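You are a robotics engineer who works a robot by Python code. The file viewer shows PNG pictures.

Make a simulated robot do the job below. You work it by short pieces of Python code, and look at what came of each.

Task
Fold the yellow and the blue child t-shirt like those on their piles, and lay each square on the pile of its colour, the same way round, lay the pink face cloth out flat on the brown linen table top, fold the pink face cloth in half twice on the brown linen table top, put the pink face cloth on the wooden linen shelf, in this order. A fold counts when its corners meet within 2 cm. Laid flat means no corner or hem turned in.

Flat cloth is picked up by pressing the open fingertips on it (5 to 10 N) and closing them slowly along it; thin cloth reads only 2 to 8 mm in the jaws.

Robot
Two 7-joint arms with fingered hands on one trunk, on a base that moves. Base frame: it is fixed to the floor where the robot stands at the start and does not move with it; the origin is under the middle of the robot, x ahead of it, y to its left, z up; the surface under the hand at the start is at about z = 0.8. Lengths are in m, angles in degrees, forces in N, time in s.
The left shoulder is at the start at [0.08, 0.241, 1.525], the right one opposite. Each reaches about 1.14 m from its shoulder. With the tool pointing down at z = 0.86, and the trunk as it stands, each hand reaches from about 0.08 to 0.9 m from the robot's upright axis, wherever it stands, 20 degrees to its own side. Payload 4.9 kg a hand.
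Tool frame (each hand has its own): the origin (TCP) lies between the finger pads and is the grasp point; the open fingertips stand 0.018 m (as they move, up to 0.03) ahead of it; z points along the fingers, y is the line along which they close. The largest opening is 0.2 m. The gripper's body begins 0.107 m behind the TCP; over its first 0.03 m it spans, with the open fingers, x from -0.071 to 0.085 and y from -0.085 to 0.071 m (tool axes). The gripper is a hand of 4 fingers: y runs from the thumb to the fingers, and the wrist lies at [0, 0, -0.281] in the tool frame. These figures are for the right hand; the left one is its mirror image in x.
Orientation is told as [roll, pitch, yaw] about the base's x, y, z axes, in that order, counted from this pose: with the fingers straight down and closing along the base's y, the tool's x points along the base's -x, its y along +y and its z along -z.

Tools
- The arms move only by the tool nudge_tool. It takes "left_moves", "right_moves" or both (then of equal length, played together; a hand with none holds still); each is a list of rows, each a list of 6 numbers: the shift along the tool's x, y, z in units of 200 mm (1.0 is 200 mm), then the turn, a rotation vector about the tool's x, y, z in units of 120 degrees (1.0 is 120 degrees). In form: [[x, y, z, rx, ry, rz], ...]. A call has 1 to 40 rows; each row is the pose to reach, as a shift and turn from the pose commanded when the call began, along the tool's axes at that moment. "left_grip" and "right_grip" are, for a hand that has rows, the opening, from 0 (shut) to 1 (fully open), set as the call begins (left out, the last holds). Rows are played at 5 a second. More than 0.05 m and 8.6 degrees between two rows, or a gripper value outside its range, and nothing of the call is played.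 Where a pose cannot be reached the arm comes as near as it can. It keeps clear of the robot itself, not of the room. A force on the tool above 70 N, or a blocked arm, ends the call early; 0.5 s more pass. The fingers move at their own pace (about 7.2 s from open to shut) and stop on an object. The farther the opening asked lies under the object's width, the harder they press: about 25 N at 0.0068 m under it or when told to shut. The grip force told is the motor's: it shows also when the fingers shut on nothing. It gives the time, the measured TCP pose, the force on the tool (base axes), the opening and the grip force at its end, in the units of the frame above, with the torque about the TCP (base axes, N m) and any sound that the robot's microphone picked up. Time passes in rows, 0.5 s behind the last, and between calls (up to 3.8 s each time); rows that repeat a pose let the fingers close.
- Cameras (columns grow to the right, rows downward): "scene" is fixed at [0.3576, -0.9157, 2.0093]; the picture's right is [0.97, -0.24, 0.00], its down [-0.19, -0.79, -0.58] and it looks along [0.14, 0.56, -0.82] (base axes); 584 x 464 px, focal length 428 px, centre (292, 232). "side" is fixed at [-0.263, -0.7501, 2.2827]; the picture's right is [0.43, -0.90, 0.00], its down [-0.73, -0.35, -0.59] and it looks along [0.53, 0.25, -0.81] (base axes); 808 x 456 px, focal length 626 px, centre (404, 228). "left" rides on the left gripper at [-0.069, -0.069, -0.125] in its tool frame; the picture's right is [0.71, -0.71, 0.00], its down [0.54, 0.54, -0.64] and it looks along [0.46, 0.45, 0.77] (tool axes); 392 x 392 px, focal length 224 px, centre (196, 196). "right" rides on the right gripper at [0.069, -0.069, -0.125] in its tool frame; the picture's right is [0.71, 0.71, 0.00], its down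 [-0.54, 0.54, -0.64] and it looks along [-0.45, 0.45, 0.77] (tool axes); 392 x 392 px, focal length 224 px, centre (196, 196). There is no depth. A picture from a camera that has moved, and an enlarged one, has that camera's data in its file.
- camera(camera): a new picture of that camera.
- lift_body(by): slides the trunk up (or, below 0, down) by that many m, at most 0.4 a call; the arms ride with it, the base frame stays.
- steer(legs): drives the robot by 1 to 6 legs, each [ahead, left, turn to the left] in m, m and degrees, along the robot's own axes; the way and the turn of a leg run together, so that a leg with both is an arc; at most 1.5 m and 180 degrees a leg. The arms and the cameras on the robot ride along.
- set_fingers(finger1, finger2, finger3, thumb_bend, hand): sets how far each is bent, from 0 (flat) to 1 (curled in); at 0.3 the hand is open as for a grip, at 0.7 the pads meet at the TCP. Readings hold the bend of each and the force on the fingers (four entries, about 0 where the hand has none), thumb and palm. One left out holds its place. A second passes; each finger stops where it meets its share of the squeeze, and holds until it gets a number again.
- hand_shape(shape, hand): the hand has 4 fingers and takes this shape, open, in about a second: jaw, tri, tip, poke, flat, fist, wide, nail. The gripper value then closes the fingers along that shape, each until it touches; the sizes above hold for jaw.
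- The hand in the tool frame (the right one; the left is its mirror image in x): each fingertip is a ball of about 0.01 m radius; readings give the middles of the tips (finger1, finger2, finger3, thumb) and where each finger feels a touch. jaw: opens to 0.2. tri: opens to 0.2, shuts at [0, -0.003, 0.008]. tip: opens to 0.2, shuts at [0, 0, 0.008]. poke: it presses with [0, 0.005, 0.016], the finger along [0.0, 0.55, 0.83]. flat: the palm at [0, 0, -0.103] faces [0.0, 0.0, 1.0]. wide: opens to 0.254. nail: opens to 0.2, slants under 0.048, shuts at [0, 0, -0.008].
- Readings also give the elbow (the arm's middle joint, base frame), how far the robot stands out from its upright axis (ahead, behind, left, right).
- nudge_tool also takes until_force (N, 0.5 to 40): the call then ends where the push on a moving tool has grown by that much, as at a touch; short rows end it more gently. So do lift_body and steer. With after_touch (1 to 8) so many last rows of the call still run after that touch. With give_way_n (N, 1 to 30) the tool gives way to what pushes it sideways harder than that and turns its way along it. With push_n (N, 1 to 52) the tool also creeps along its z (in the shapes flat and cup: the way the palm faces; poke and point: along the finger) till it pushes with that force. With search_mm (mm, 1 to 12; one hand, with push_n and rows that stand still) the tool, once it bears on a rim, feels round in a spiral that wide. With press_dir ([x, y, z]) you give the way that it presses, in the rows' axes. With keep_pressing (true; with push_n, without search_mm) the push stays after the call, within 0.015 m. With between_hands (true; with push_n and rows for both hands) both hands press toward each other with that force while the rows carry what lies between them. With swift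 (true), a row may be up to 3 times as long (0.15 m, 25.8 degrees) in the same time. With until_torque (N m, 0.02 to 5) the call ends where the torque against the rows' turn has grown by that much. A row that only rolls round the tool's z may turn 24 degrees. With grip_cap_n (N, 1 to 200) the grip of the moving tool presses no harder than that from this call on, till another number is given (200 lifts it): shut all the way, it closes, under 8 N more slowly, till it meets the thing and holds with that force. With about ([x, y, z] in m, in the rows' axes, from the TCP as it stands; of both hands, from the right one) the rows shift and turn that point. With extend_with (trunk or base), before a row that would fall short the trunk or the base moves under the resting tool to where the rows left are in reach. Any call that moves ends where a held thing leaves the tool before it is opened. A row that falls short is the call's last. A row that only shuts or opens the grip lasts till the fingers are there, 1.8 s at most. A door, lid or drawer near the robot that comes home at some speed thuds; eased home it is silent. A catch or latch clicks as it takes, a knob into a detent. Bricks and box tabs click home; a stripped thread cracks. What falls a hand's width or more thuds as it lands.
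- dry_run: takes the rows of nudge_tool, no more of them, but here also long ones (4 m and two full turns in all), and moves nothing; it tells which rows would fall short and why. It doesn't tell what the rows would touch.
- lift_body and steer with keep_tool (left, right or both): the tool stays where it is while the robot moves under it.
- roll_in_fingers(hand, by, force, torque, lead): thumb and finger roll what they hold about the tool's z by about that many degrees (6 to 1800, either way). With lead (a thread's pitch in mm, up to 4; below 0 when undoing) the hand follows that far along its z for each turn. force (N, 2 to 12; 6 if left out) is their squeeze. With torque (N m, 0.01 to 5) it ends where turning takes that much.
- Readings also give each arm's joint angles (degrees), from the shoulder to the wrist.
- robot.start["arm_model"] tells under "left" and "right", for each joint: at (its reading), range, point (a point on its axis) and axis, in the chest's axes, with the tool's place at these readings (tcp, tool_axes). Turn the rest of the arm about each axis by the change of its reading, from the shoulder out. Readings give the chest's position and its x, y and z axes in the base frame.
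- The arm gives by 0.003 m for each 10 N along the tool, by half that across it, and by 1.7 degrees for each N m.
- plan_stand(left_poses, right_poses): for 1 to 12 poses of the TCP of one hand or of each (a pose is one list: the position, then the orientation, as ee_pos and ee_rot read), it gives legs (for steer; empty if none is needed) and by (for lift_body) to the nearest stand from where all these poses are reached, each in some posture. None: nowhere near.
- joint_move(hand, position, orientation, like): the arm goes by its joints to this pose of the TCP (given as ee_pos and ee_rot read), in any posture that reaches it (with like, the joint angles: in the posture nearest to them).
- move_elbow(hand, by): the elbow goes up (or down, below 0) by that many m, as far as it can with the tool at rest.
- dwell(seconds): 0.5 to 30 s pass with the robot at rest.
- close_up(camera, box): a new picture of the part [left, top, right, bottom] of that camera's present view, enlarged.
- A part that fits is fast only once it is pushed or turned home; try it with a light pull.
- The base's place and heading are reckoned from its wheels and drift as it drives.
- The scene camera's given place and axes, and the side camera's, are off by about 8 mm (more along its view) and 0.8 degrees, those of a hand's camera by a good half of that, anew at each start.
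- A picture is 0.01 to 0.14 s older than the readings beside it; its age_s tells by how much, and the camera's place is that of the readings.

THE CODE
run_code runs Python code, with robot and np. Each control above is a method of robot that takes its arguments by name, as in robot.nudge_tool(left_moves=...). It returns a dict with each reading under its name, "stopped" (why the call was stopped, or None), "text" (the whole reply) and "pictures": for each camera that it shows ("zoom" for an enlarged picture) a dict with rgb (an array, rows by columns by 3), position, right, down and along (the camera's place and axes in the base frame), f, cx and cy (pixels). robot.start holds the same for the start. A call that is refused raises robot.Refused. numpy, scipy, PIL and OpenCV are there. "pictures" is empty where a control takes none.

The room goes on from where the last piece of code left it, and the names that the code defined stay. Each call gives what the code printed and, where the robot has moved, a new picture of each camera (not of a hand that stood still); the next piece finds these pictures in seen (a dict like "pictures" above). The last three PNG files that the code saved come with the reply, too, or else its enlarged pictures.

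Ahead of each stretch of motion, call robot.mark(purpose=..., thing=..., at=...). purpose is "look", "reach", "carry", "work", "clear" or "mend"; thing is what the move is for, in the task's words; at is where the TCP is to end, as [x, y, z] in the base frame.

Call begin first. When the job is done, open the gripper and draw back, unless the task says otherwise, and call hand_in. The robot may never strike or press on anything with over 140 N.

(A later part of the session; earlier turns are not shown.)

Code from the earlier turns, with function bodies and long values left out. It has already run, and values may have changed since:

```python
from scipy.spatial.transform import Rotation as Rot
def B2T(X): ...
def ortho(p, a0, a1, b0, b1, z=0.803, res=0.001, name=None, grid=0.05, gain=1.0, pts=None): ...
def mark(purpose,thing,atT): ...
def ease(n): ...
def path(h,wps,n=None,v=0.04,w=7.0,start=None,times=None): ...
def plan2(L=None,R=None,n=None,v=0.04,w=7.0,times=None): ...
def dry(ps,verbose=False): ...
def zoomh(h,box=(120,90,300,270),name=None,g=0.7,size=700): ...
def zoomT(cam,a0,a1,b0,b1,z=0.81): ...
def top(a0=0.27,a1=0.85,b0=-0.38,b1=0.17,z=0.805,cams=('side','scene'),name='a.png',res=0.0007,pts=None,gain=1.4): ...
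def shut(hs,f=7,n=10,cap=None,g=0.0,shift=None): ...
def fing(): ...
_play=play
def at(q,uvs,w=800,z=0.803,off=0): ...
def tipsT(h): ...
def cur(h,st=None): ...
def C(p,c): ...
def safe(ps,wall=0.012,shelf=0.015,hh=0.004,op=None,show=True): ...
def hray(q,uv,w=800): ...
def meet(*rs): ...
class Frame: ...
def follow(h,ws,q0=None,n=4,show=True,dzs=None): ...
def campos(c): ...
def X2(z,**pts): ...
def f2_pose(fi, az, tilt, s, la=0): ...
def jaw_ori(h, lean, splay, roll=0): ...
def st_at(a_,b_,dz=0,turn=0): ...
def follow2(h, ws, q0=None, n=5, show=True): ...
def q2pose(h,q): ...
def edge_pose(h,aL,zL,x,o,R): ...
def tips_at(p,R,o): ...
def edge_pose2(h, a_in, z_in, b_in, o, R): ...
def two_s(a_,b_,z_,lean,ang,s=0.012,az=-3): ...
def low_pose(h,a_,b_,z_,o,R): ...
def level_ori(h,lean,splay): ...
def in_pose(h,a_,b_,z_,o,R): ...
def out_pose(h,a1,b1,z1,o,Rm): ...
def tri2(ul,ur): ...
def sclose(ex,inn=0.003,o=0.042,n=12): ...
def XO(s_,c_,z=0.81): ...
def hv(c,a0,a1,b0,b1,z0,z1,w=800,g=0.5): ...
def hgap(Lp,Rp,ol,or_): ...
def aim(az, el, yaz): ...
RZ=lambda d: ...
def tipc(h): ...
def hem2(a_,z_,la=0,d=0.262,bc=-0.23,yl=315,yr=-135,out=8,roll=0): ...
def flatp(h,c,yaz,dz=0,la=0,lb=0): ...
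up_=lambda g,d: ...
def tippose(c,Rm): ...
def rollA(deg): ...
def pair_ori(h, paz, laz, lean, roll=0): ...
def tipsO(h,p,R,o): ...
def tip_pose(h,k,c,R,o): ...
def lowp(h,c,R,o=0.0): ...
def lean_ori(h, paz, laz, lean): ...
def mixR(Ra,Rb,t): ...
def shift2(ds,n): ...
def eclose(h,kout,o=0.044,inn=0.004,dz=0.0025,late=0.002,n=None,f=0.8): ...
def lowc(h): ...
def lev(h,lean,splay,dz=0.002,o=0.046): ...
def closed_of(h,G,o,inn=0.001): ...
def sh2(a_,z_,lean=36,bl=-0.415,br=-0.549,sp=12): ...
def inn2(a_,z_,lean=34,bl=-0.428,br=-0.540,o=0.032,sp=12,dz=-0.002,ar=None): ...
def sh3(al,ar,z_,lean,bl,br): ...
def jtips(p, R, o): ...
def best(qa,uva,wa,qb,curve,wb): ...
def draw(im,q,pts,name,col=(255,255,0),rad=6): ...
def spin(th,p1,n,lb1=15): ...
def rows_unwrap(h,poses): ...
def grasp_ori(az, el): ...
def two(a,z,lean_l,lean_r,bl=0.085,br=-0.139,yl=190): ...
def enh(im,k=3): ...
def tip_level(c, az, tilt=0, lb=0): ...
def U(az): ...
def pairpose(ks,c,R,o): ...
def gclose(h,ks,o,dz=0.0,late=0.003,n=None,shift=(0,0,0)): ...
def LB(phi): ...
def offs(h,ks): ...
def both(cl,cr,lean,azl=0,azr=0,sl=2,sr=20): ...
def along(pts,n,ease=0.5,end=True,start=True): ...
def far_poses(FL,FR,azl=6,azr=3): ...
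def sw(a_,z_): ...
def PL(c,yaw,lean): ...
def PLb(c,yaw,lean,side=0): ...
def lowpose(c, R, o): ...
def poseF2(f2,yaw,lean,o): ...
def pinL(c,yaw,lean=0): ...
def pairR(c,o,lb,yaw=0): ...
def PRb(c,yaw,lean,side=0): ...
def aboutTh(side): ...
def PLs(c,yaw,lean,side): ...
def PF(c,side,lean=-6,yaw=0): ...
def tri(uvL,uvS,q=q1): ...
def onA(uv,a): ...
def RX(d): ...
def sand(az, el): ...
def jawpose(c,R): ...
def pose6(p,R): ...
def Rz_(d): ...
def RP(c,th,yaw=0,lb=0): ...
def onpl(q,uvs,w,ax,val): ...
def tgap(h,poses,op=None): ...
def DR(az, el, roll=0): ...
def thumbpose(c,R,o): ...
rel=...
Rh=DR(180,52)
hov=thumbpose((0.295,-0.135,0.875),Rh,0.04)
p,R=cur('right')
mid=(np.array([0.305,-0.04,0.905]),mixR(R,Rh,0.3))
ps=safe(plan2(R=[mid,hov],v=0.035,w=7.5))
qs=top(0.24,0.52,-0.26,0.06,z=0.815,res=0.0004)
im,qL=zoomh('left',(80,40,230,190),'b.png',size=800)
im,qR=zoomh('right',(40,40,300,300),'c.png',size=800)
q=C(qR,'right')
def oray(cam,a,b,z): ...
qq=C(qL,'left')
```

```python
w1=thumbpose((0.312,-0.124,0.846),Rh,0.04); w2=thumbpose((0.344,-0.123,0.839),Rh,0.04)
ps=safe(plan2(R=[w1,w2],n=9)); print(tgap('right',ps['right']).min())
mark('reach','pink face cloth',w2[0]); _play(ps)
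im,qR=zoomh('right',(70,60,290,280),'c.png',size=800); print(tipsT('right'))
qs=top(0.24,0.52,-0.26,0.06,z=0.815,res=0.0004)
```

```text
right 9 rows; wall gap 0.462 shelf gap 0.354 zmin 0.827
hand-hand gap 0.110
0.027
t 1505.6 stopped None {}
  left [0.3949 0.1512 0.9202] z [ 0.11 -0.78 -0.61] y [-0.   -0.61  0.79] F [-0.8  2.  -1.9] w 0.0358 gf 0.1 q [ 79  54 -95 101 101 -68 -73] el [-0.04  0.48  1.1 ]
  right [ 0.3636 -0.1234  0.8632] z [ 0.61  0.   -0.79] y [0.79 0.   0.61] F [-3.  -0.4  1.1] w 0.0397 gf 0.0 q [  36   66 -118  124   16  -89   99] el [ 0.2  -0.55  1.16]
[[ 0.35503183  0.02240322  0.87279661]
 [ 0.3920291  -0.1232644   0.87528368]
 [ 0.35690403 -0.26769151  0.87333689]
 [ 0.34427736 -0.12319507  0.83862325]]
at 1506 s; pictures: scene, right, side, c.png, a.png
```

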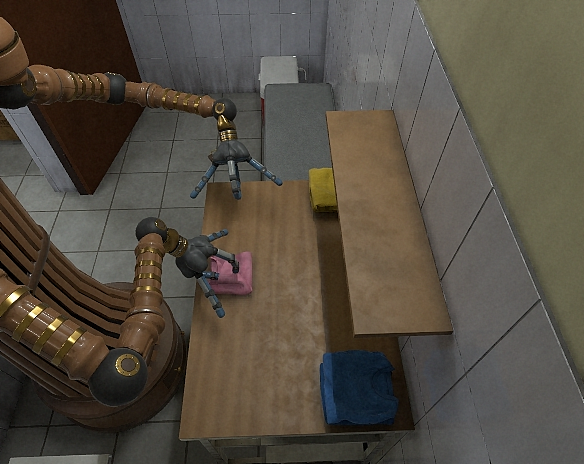

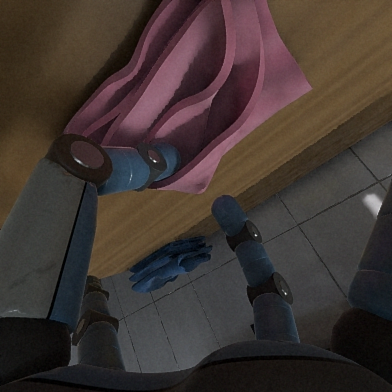

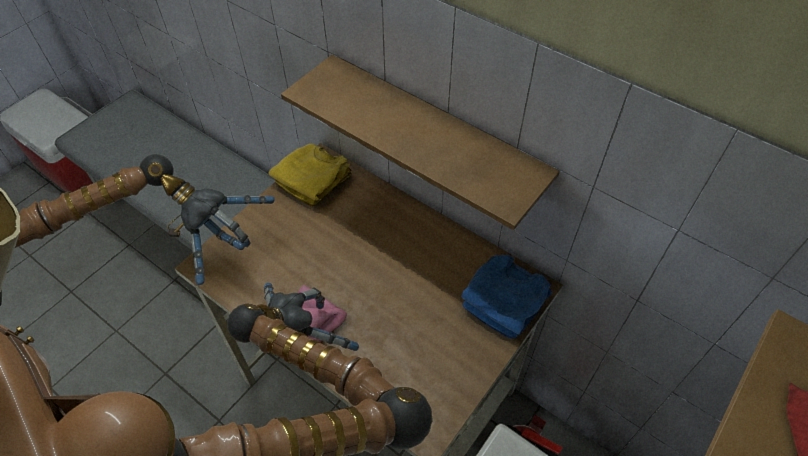

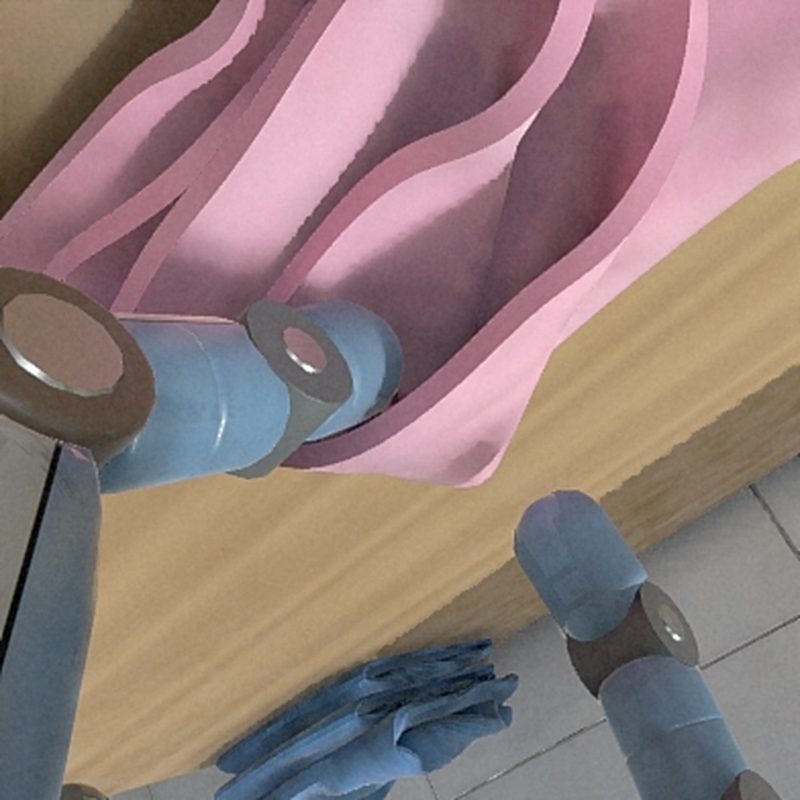

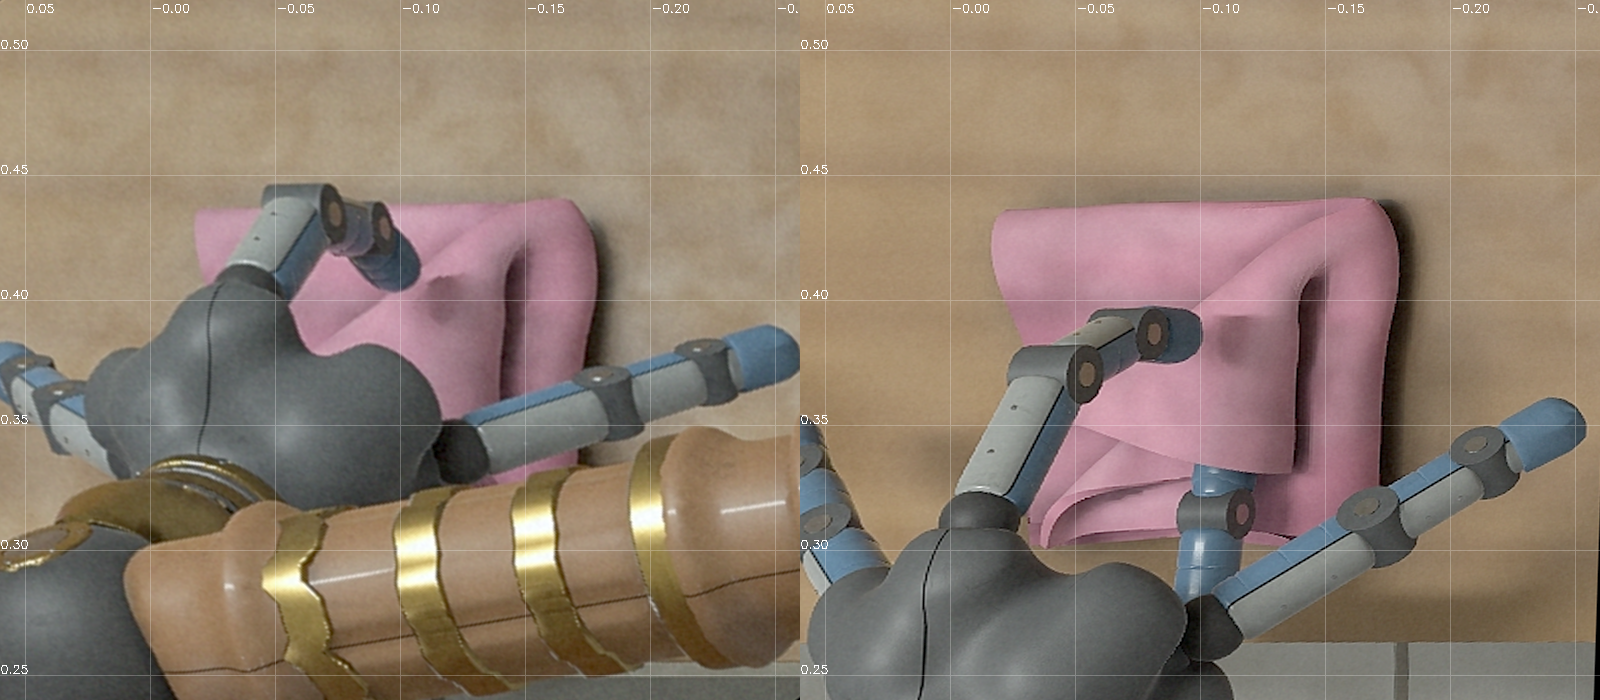

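```python
shut(['right'],0,9,8,shift={'right':(-0.009,-0.001,0.001)})
im,qR=zoomh('right',(100,60,300,260),'c.png',size=800); print(tipsT('right')); fing()
qs=top(0.24,0.52,-0.26,0.06,z=0.815,res=0.0004,cams=('scene',))
```

```text
t 1507.8 stopped None {}
  left [0.3949 0.1513 0.9202] z [ 0.11 -0.78 -0.61] y [-0.   -0.61  0.79] F [-0.7  2.1 -1.9] w 0.0358 gf 0.0 q [ 79  54 -95 101 101 -68 -73] el [-0.04  0.48  1.1 ]
  right [ 0.3539 -0.1241  0.864 ] z [ 0.61  0.   -0.79] y [0.79 0.   0.61] F [-0.9 -0.3  0. ] w 0.0 gf 7.7 q [  36   65 -118  126   16  -90   99] el [ 0.19 -0.55  1.16]
[[ 0.3488041   0.01380058  0.86954517]
 [ 0.36644297 -0.12375744  0.85892244]
 [ 0.35277139 -0.25729333  0.86628688]
 [ 0.35183408 -0.1240291   0.84708409]]
  left ff [0.0, 0.1, 0.0, 0.1, 0.1, 0.0] tips [[-146, 0, -13], [0, 27, 8], [146, 0, -13], [0, -28, 8]]
  right ff [0.0, 0.0, 0.1, 0.0, 0.0, 0.0] tips [[138, 0, -7], [0, 7, 12], [-133, 0, -3], [0, -12, 12]]
at 1508 s; pictures: scene, right, side, c.png, a.png
```

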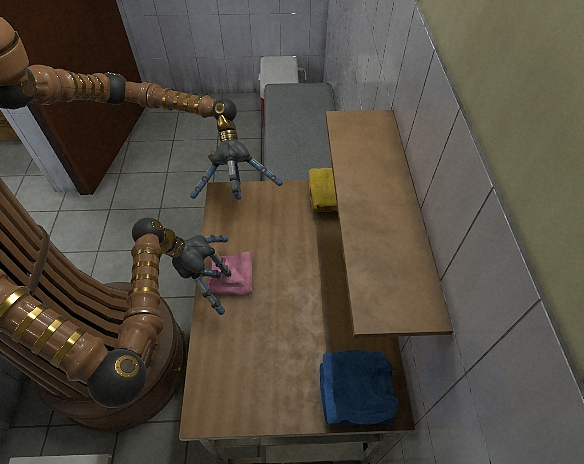

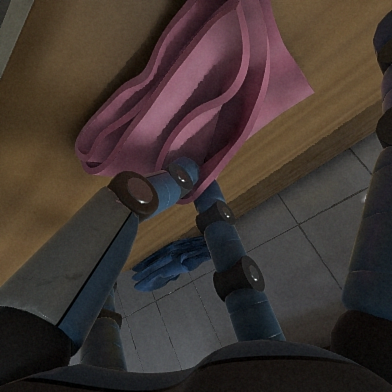

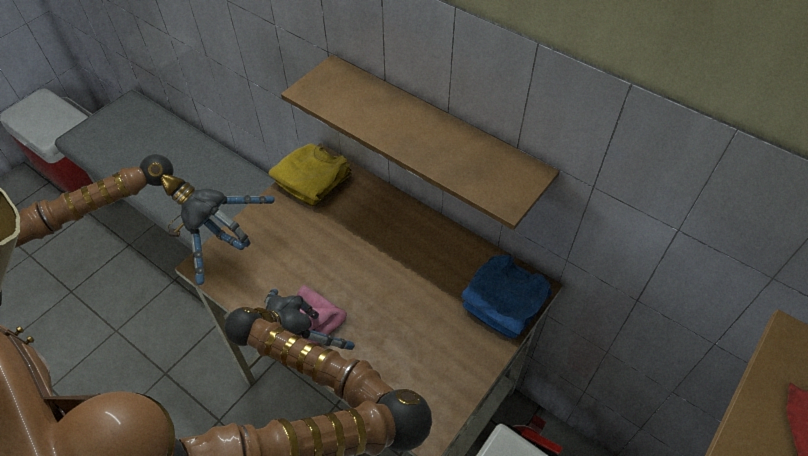

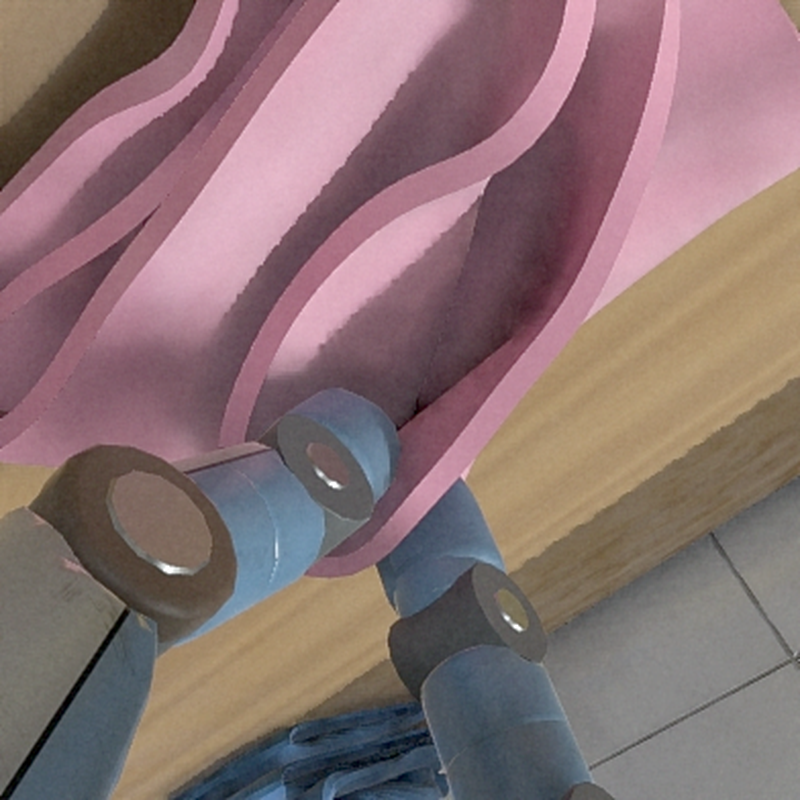

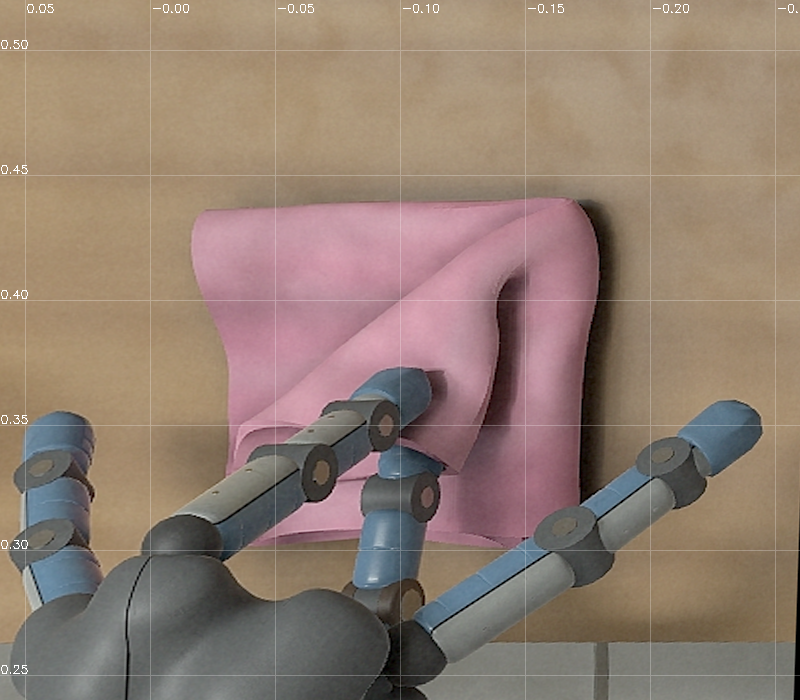

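```python
oc3=np.array([0,-0.0025,0.012])
def DP(c,R): return (np.array(c,float)-R@oc3,R)
u=np.array([-0.69,0.73,0]); u/=np.linalg.norm(u)
def rig(phi,el): return Rot.from_rotvec(u*np.radians(phi)).as_matrix()@DR(180,el)
print(rig(90,0).round(2))
Rm=mixR(rig(90,0),DR(-135,90),0.55); Re=Rot.from_rotvec([0,np.radians(7),0]).as_matrix()@DR(-92,116)
print(Rm.round(2),Re.round(2))
wp=[DP((0.361,-0.119,0.872),mixR(Rh,Rm,0.45)),DP((0.373,-0.100,0.884),Rm),DP((0.394,-0.074,0.872),mixR(Rm,Re,0.55))]
ps=safe(plan2(R=wp,v=0.012,w=6)); print(tgap('right',ps['right']))
print([tips_at(p,R,0.212)[0].round(3) for p,R in ps['right'][::3]])
pe=path('right',[DP((0.413,-0.047,0.842),Re)],start=wp[-1]); safe({'right':pe}); print(dry({'right':ps['right']+pe}))
```

```text
[[-0.5   0.73  0.47]
 [ 0.53  0.69 -0.5 ]
 [-0.69  0.   -0.73]]
[[-0.66  0.72  0.23]
 [ 0.67  0.7  -0.24]
 [-0.33 -0.   -0.94]] [[-0.99 -0.02 -0.12]
 [ 0.03  0.9  -0.44]
 [ 0.12 -0.44 -0.89]]
right 18 rows; wall gap 0.332 shelf gap 0.242 zmin 0.840
hand-hand gap 0.066
[0.04  0.044 0.049 0.052 0.05  0.048 0.046 0.044 0.044 0.043 0.042 0.045 0.049 0.052 0.054 0.056 0.058 0.06 ]
[array([ 0.355, -0.008,  0.857]), array([ 0.339, -0.008,  0.854]), array([ 0.319, -0.012,  0.85 ]), array([ 0.303, -0.016,  0.849]), array([ 0.29 , -0.023,  0.854]), array([ 0.286, -0.029,  0.859])]
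right 5 rows; wall gap 0.303 shelf gap 0.195 zmin 0.829
hand-hand gap 0.029
True
at 1512 s; pictures: scene, side
```

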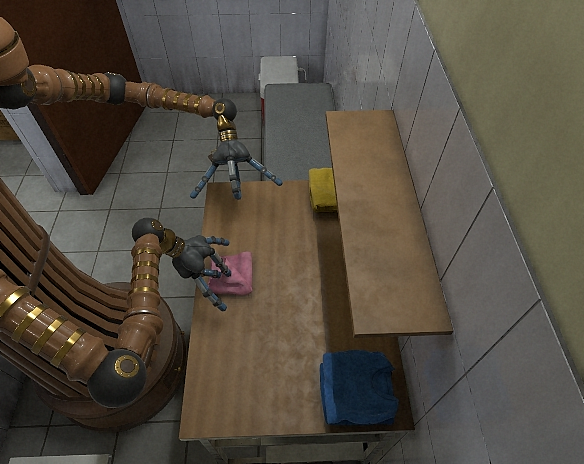

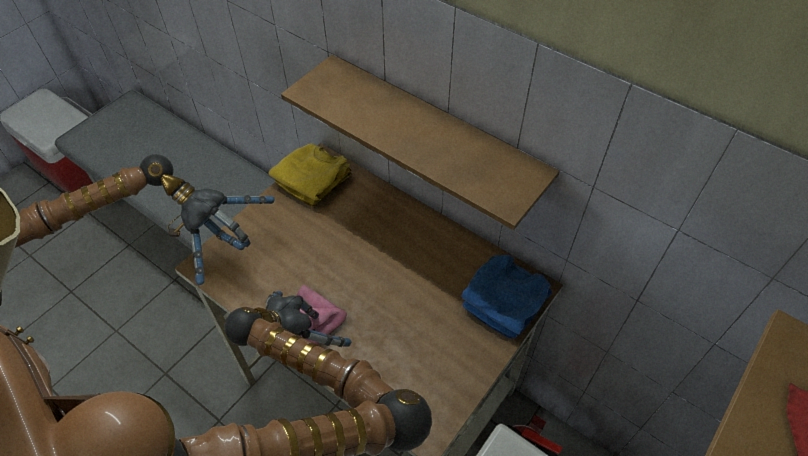

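```python
mark('work','pink face cloth',wp[-1][0]); _play(ps,check=False)
qs=top(0.24,0.52,-0.26,0.06,z=0.815,res=0.0004)
im,qL=zoomh('left',(80,40,230,190),'b.png',size=800)
im,qR=zoomh('right',(60,20,340,300),'c.png',size=800)
```

```text
t 1516.0 stopped None {}
  left [0.3951 0.1514 0.9201] z [ 0.11 -0.78 -0.61] y [-0.   -0.61  0.79] F [-1.4  2.1 -2.5] w 0.0358 gf 0.1 q [ 79  55 -95 102 101 -68 -72] el [-0.04  0.48  1.1 ]
  right [ 0.3952 -0.0682  0.883 ] z [ 0.02 -0.32 -0.95] y [ 0.36  0.89 -0.29] F [-2.1 -1.   1.5] w 0.0 gf 8.7 q [  10   81 -107   90   77  -91   14] el [ 0.29 -0.38  1.28]
at 1516 s; pictures: scene, right, side, a.png, b.png, c.png
```

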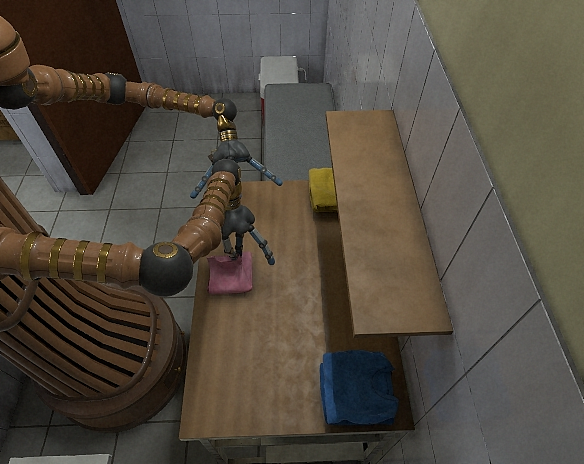

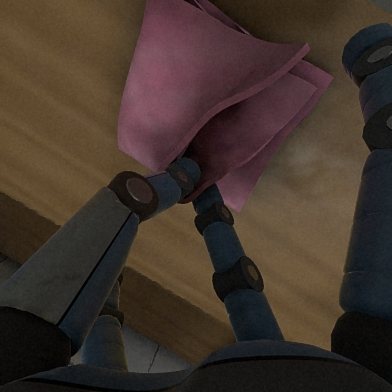

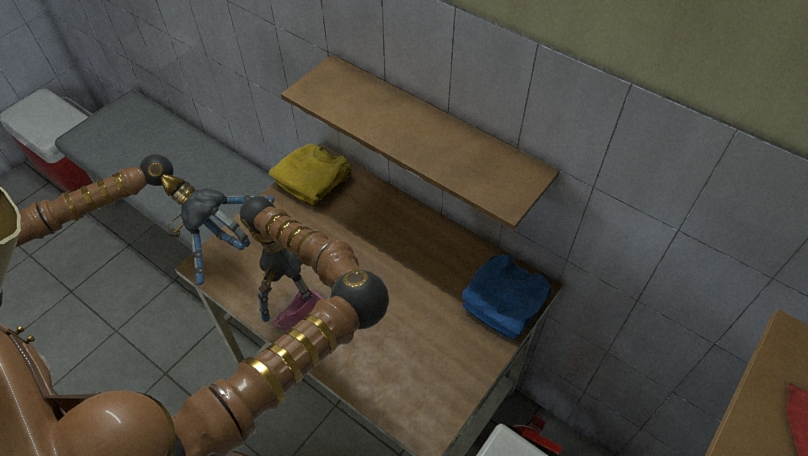

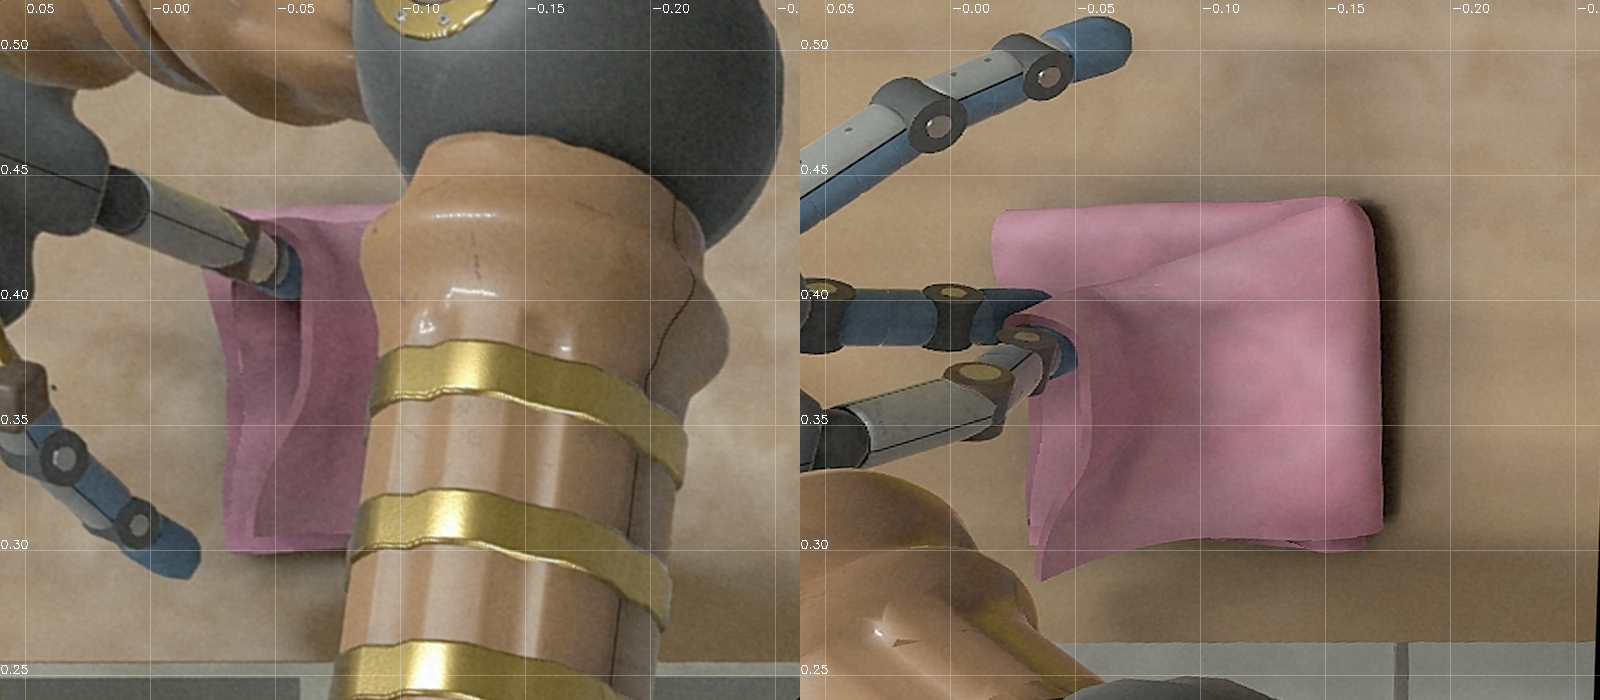

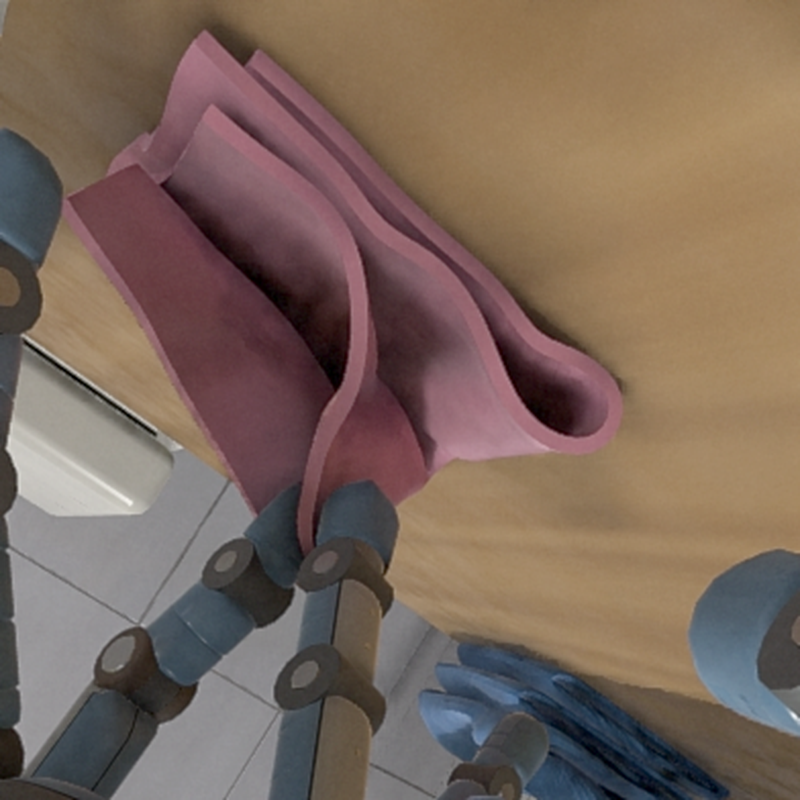

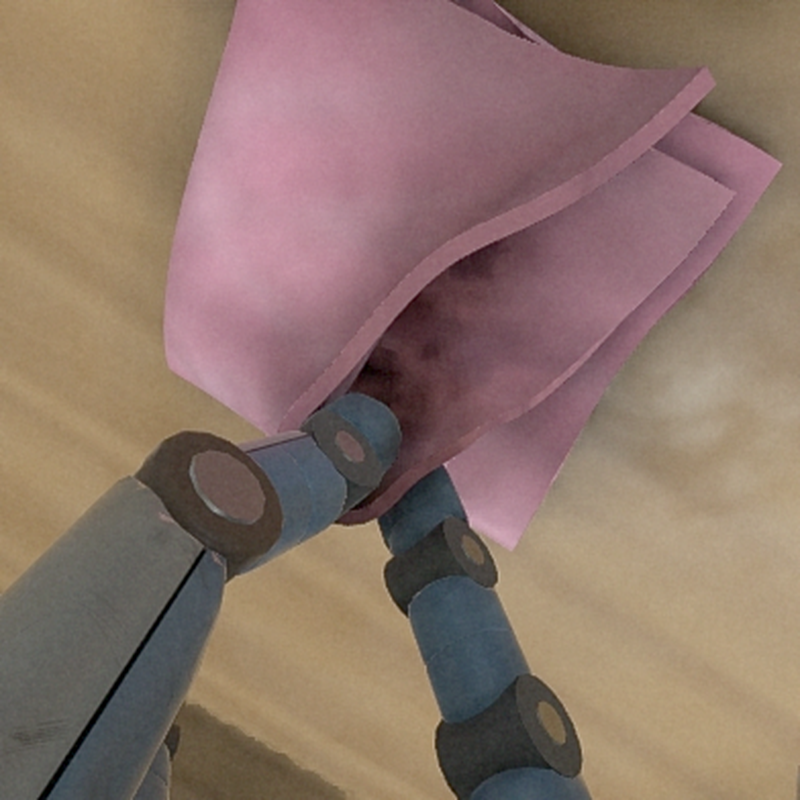

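```python
Re=RZ(-12)@Rot.from_rotvec([0,np.radians(5),0]).as_matrix()@DR(-90,118)
tg=DP((0.413,-0.047,0.843),Re); print(tips_at(*tg,0.212).round(3))
ps=safe(plan2(R=[tg],n=8)); print(tgap('right',ps['right']))
mark('work','pink face cloth',tg[0]); _play(ps)
qs=top(0.24,0.52,-0.26,0.06,z=0.815,res=0.0004)
im,qL=zoomh('left',(80,40,230,190),'b.png',size=800)
im,qR=zoomh('right',(60,20,340,300),'c.png',size=800)
```

```text
[[ 0.301 -0.019  0.855]
 [ 0.431  0.058  0.791]
 [ 0.527 -0.067  0.835]
 [ 0.397 -0.144  0.9  ]]
right 8 rows; wall gap 0.304 shelf gap 0.182 zmin 0.831
hand-hand gap 0.040
[0.059 0.056 0.051 0.046 0.042 0.037 0.033 0.031]
t 1518.0 stopped None {}
  left [0.395  0.1512 0.92  ] z [ 0.11 -0.78 -0.61] y [-0.   -0.61  0.79] F [-1.3  2.3 -2.8] w 0.0358 gf 0.1 q [ 79  55 -95 102 101 -68 -72] el [-0.04  0.48  1.1 ]
  right [ 0.4155 -0.0396  0.8517] z [-0.18 -0.44 -0.88] y [ 0.14  0.87 -0.47] F [-2.1 -0.   0.7] w 0.0 gf 7.6 q [  -3   78 -107   64   86  -98  -10] el [ 0.28 -0.28  1.25]
at 1518 s; pictures: scene, right, side, a.png, b.png, c.png
```

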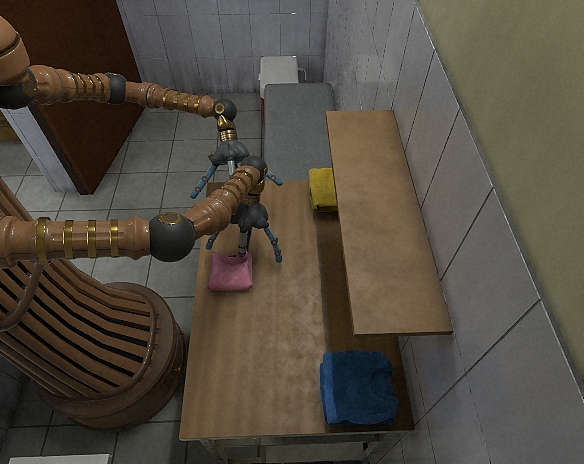

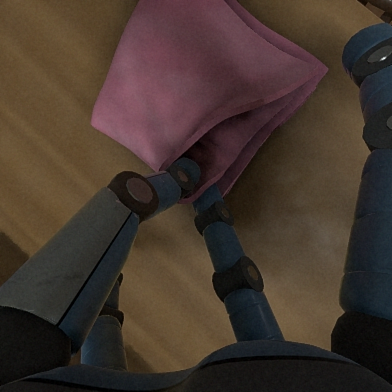

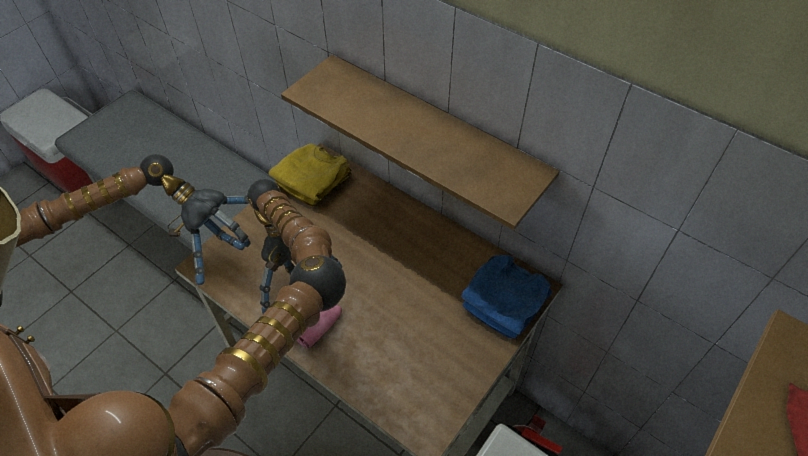

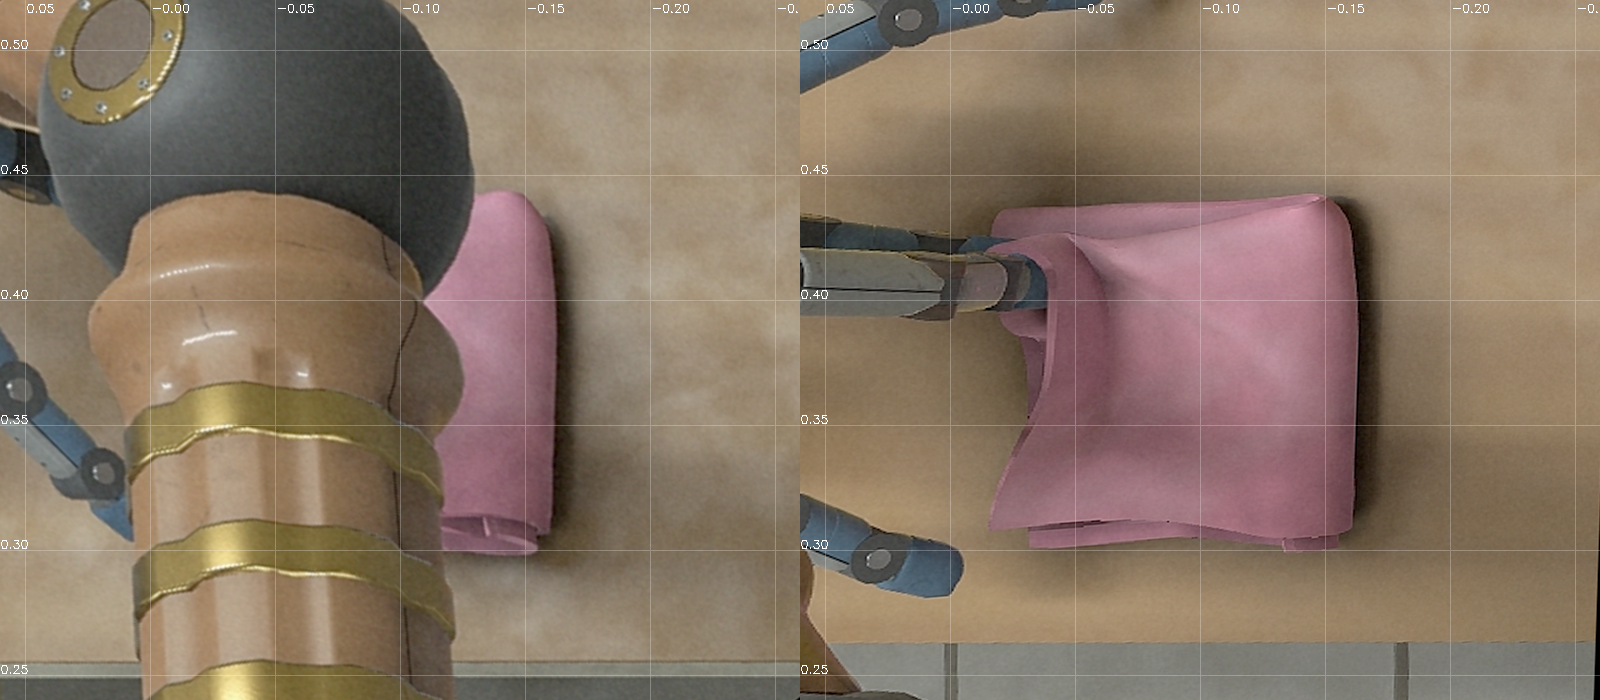

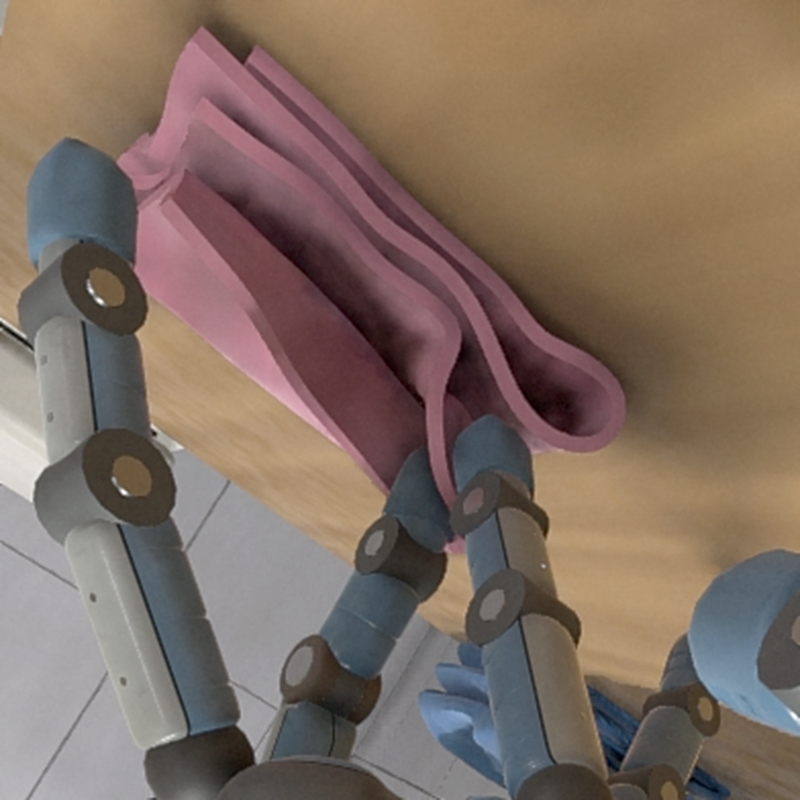

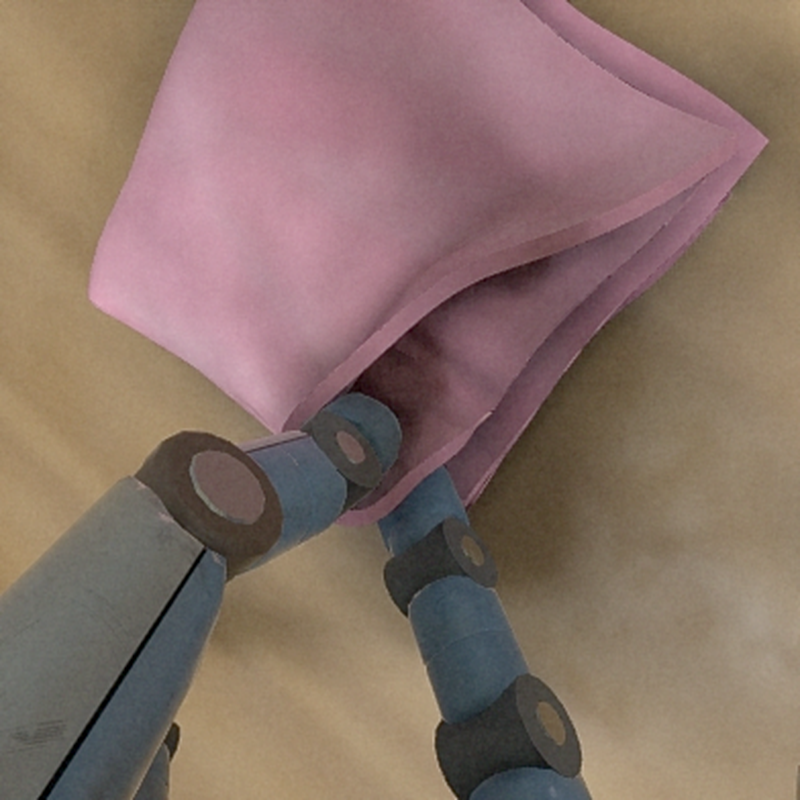

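```python
p,R=cur('right')
rel=[(p+np.array(d),R) for d in([0.001,0,0],[0.002,0.002,0.001],[0.003,0.008,0.003],[0.003,0.016,0.005],[0.003,0.026,0.009],[0.003,0.036,0.016],[0.002,0.042,0.028],[0.0,0.042,0.045])]
print([round(hgap(cur('left'),x,0.036,0.03),3) for x in rel])
```

```text
[np.float64(0.04), np.float64(0.039), np.float64(0.035), np.float64(0.028), np.float64(0.021), np.float64(0.015), np.float64(0.014), np.float64(0.018)]
at 1518 s; pictures: none, as the robot has not moved
```

```python
pl,Rl=cur('left')
ps=safe({'right':rel,'left':[(pl+np.array([-0.02,0.035,0.01])*e,Rl) for e in ease(len(rel))]},op=0.03)
mark('clear','pink face cloth',rel[-1][0]); _play(ps,rg_=0.13)
qs=top(0.24,0.52,-0.26,0.06,z=0.815,res=0.0004)
im,qL=zoomh('left',(90,50,230,190),'b.png',size=800)
im,qR=zoomh('right',(60,20,340,300),'c.png',size=800)
```

```text
right 8 rows; wall gap 0.301 shelf gap 0.169 zmin 0.823
left 8 rows; wall gap 0.325 shelf gap 0.262 zmin 0.875
hand-hand gap 0.045
t 1521.0 stopped None {}
  left [0.3752 0.1851 0.9311] z [ 0.11 -0.78 -0.61] y [-0.   -0.61  0.79] F [-0.2  1.7 -4.1] w 0.0358 gf 0.0 q [ 83  56 -95 103 103 -70 -74] el [-0.06  0.5   1.11]
  right [0.4151 0.0027 0.8969] z [-0.18 -0.44 -0.88] y [ 0.14  0.87 -0.47] F [-0.2 -1.2 -0.9] w 0.0281 gf 0.0 q [  -7   80 -104   61   89 -101   -9] el [ 0.28 -0.25  1.27]
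at 1521 s; pictures: scene, right, left, side, a.png, b.png, c.png
```

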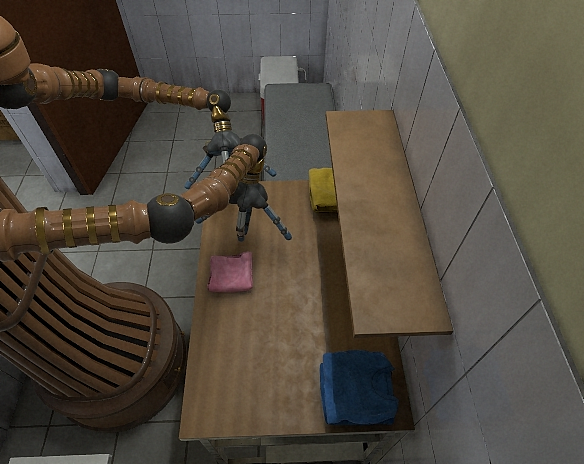

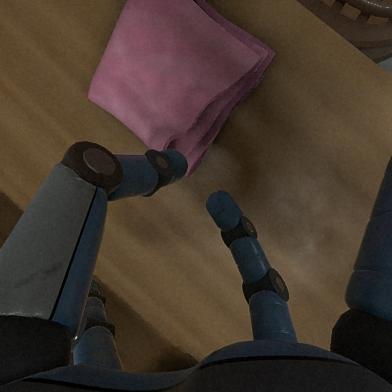

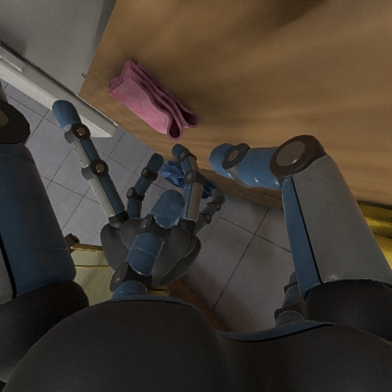

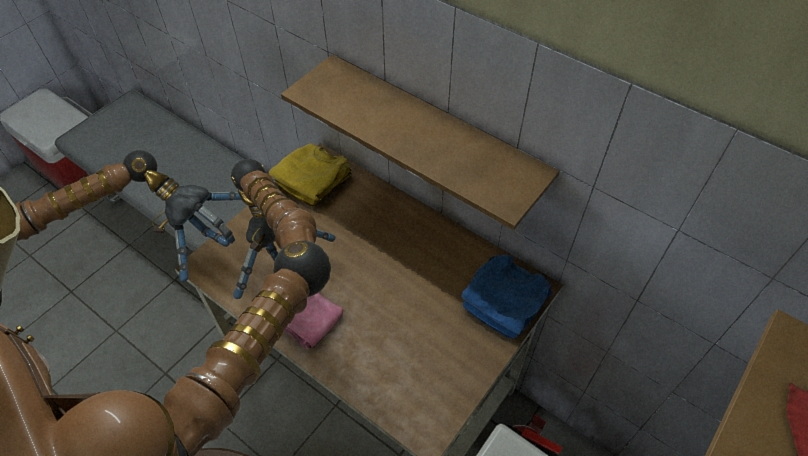

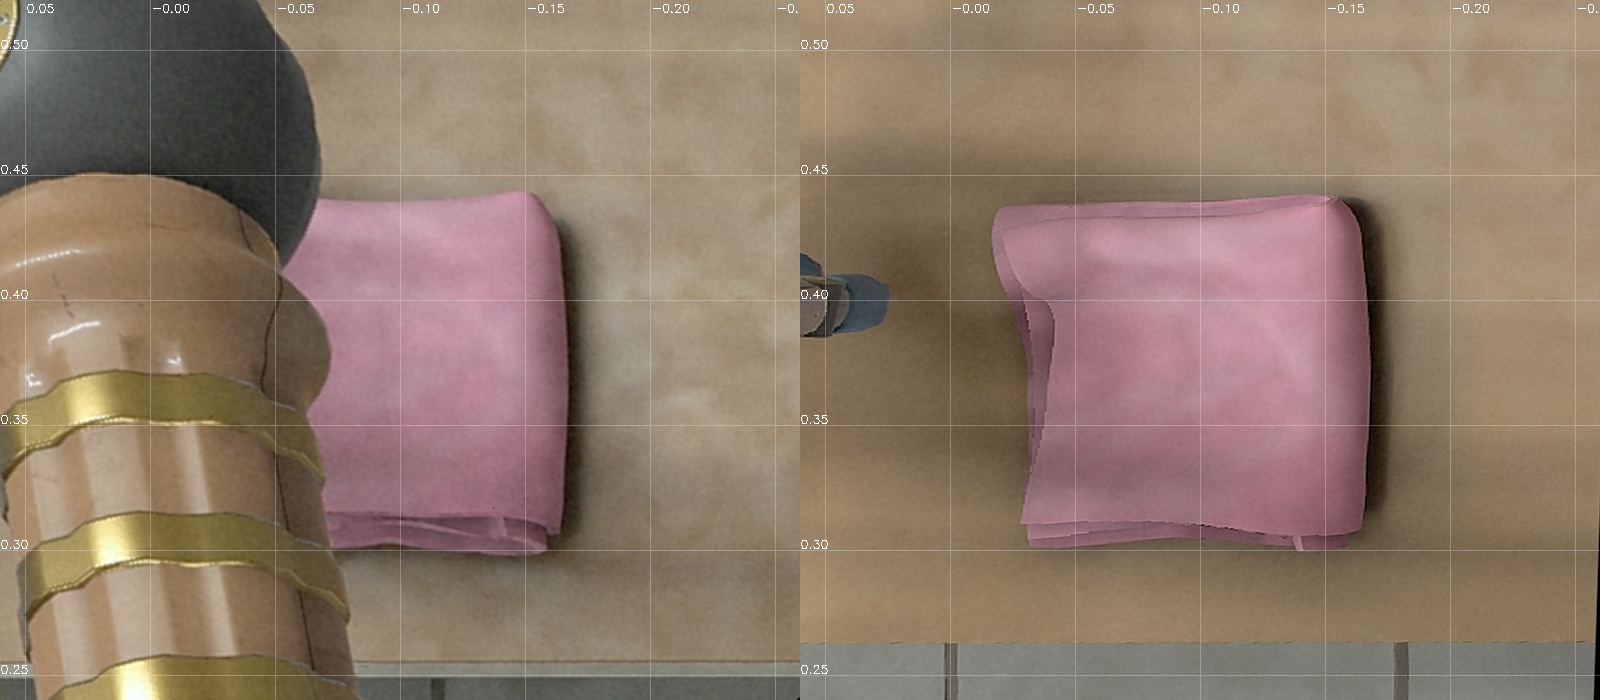

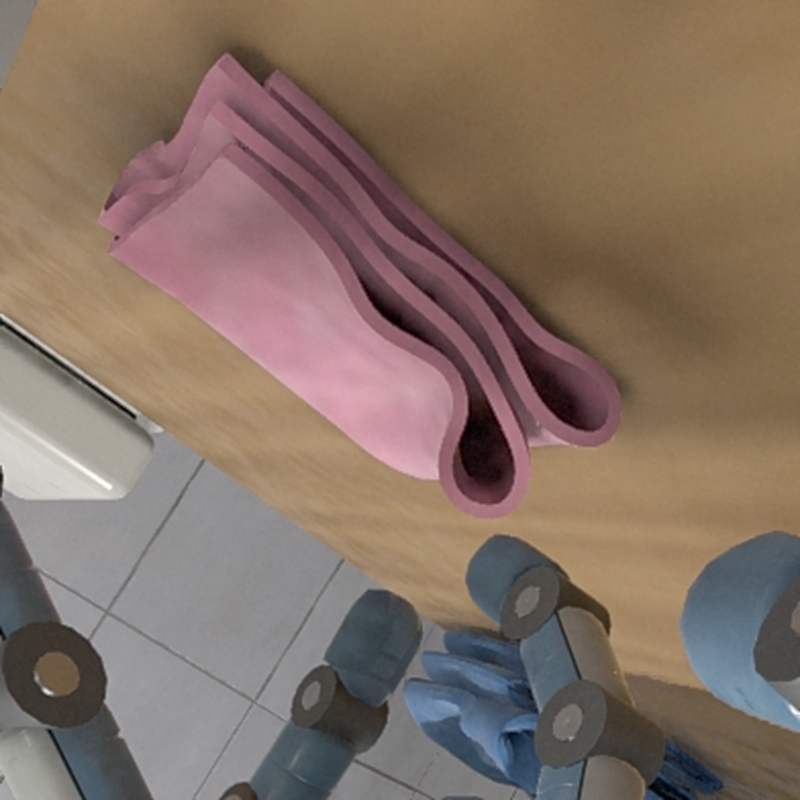

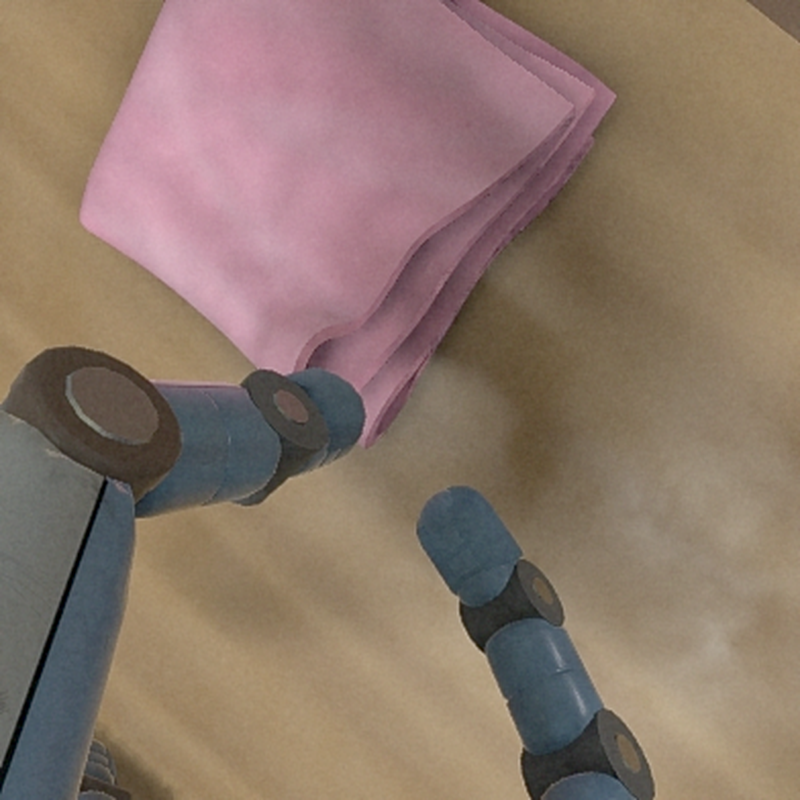

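```python
im,qL2=zoomh('left',(115,52,145,82),'b.png',size=800)
im,qR2=zoomh('right',(240,35,290,85),'c.png',size=800)
ql=C(qL,'left');qr=C(qR,'right')
print('top   ',meet(hray(ql,(229,148)),hray(qr,(574,106))))
print('third ',meet(hray(ql,(218,104)),hray(qr,(593,92))))
print('second',meet(hray(ql,(224,57)),hray(qr,(615,96))))
print('bottom',meet(hray(ql,(274,73)),hray(qr,(593,138))))
qz=zoomT('scene',0.28,0.36,-0.08,0.0,0.81); ortho(qz,0.28,0.36,-0.08,0.0,z=0.81,res=0.0001,grid=0.01,gain=1.4,name='a.png');
```

```text
top    (array([ 0.3122, -0.0322,  0.8218]), [0.0006, 0.0006])
third  (array([ 0.305 , -0.0312,  0.8154]), [0.0007, 0.0007])
second (array([ 0.3003, -0.0264,  0.8072]), [0.0007, 0.0007])
bottom (array([ 0.3114, -0.0248,  0.8021]), [0.0009, 0.0009])
at 1521 s; pictures: b.png, c.png, a.png
```

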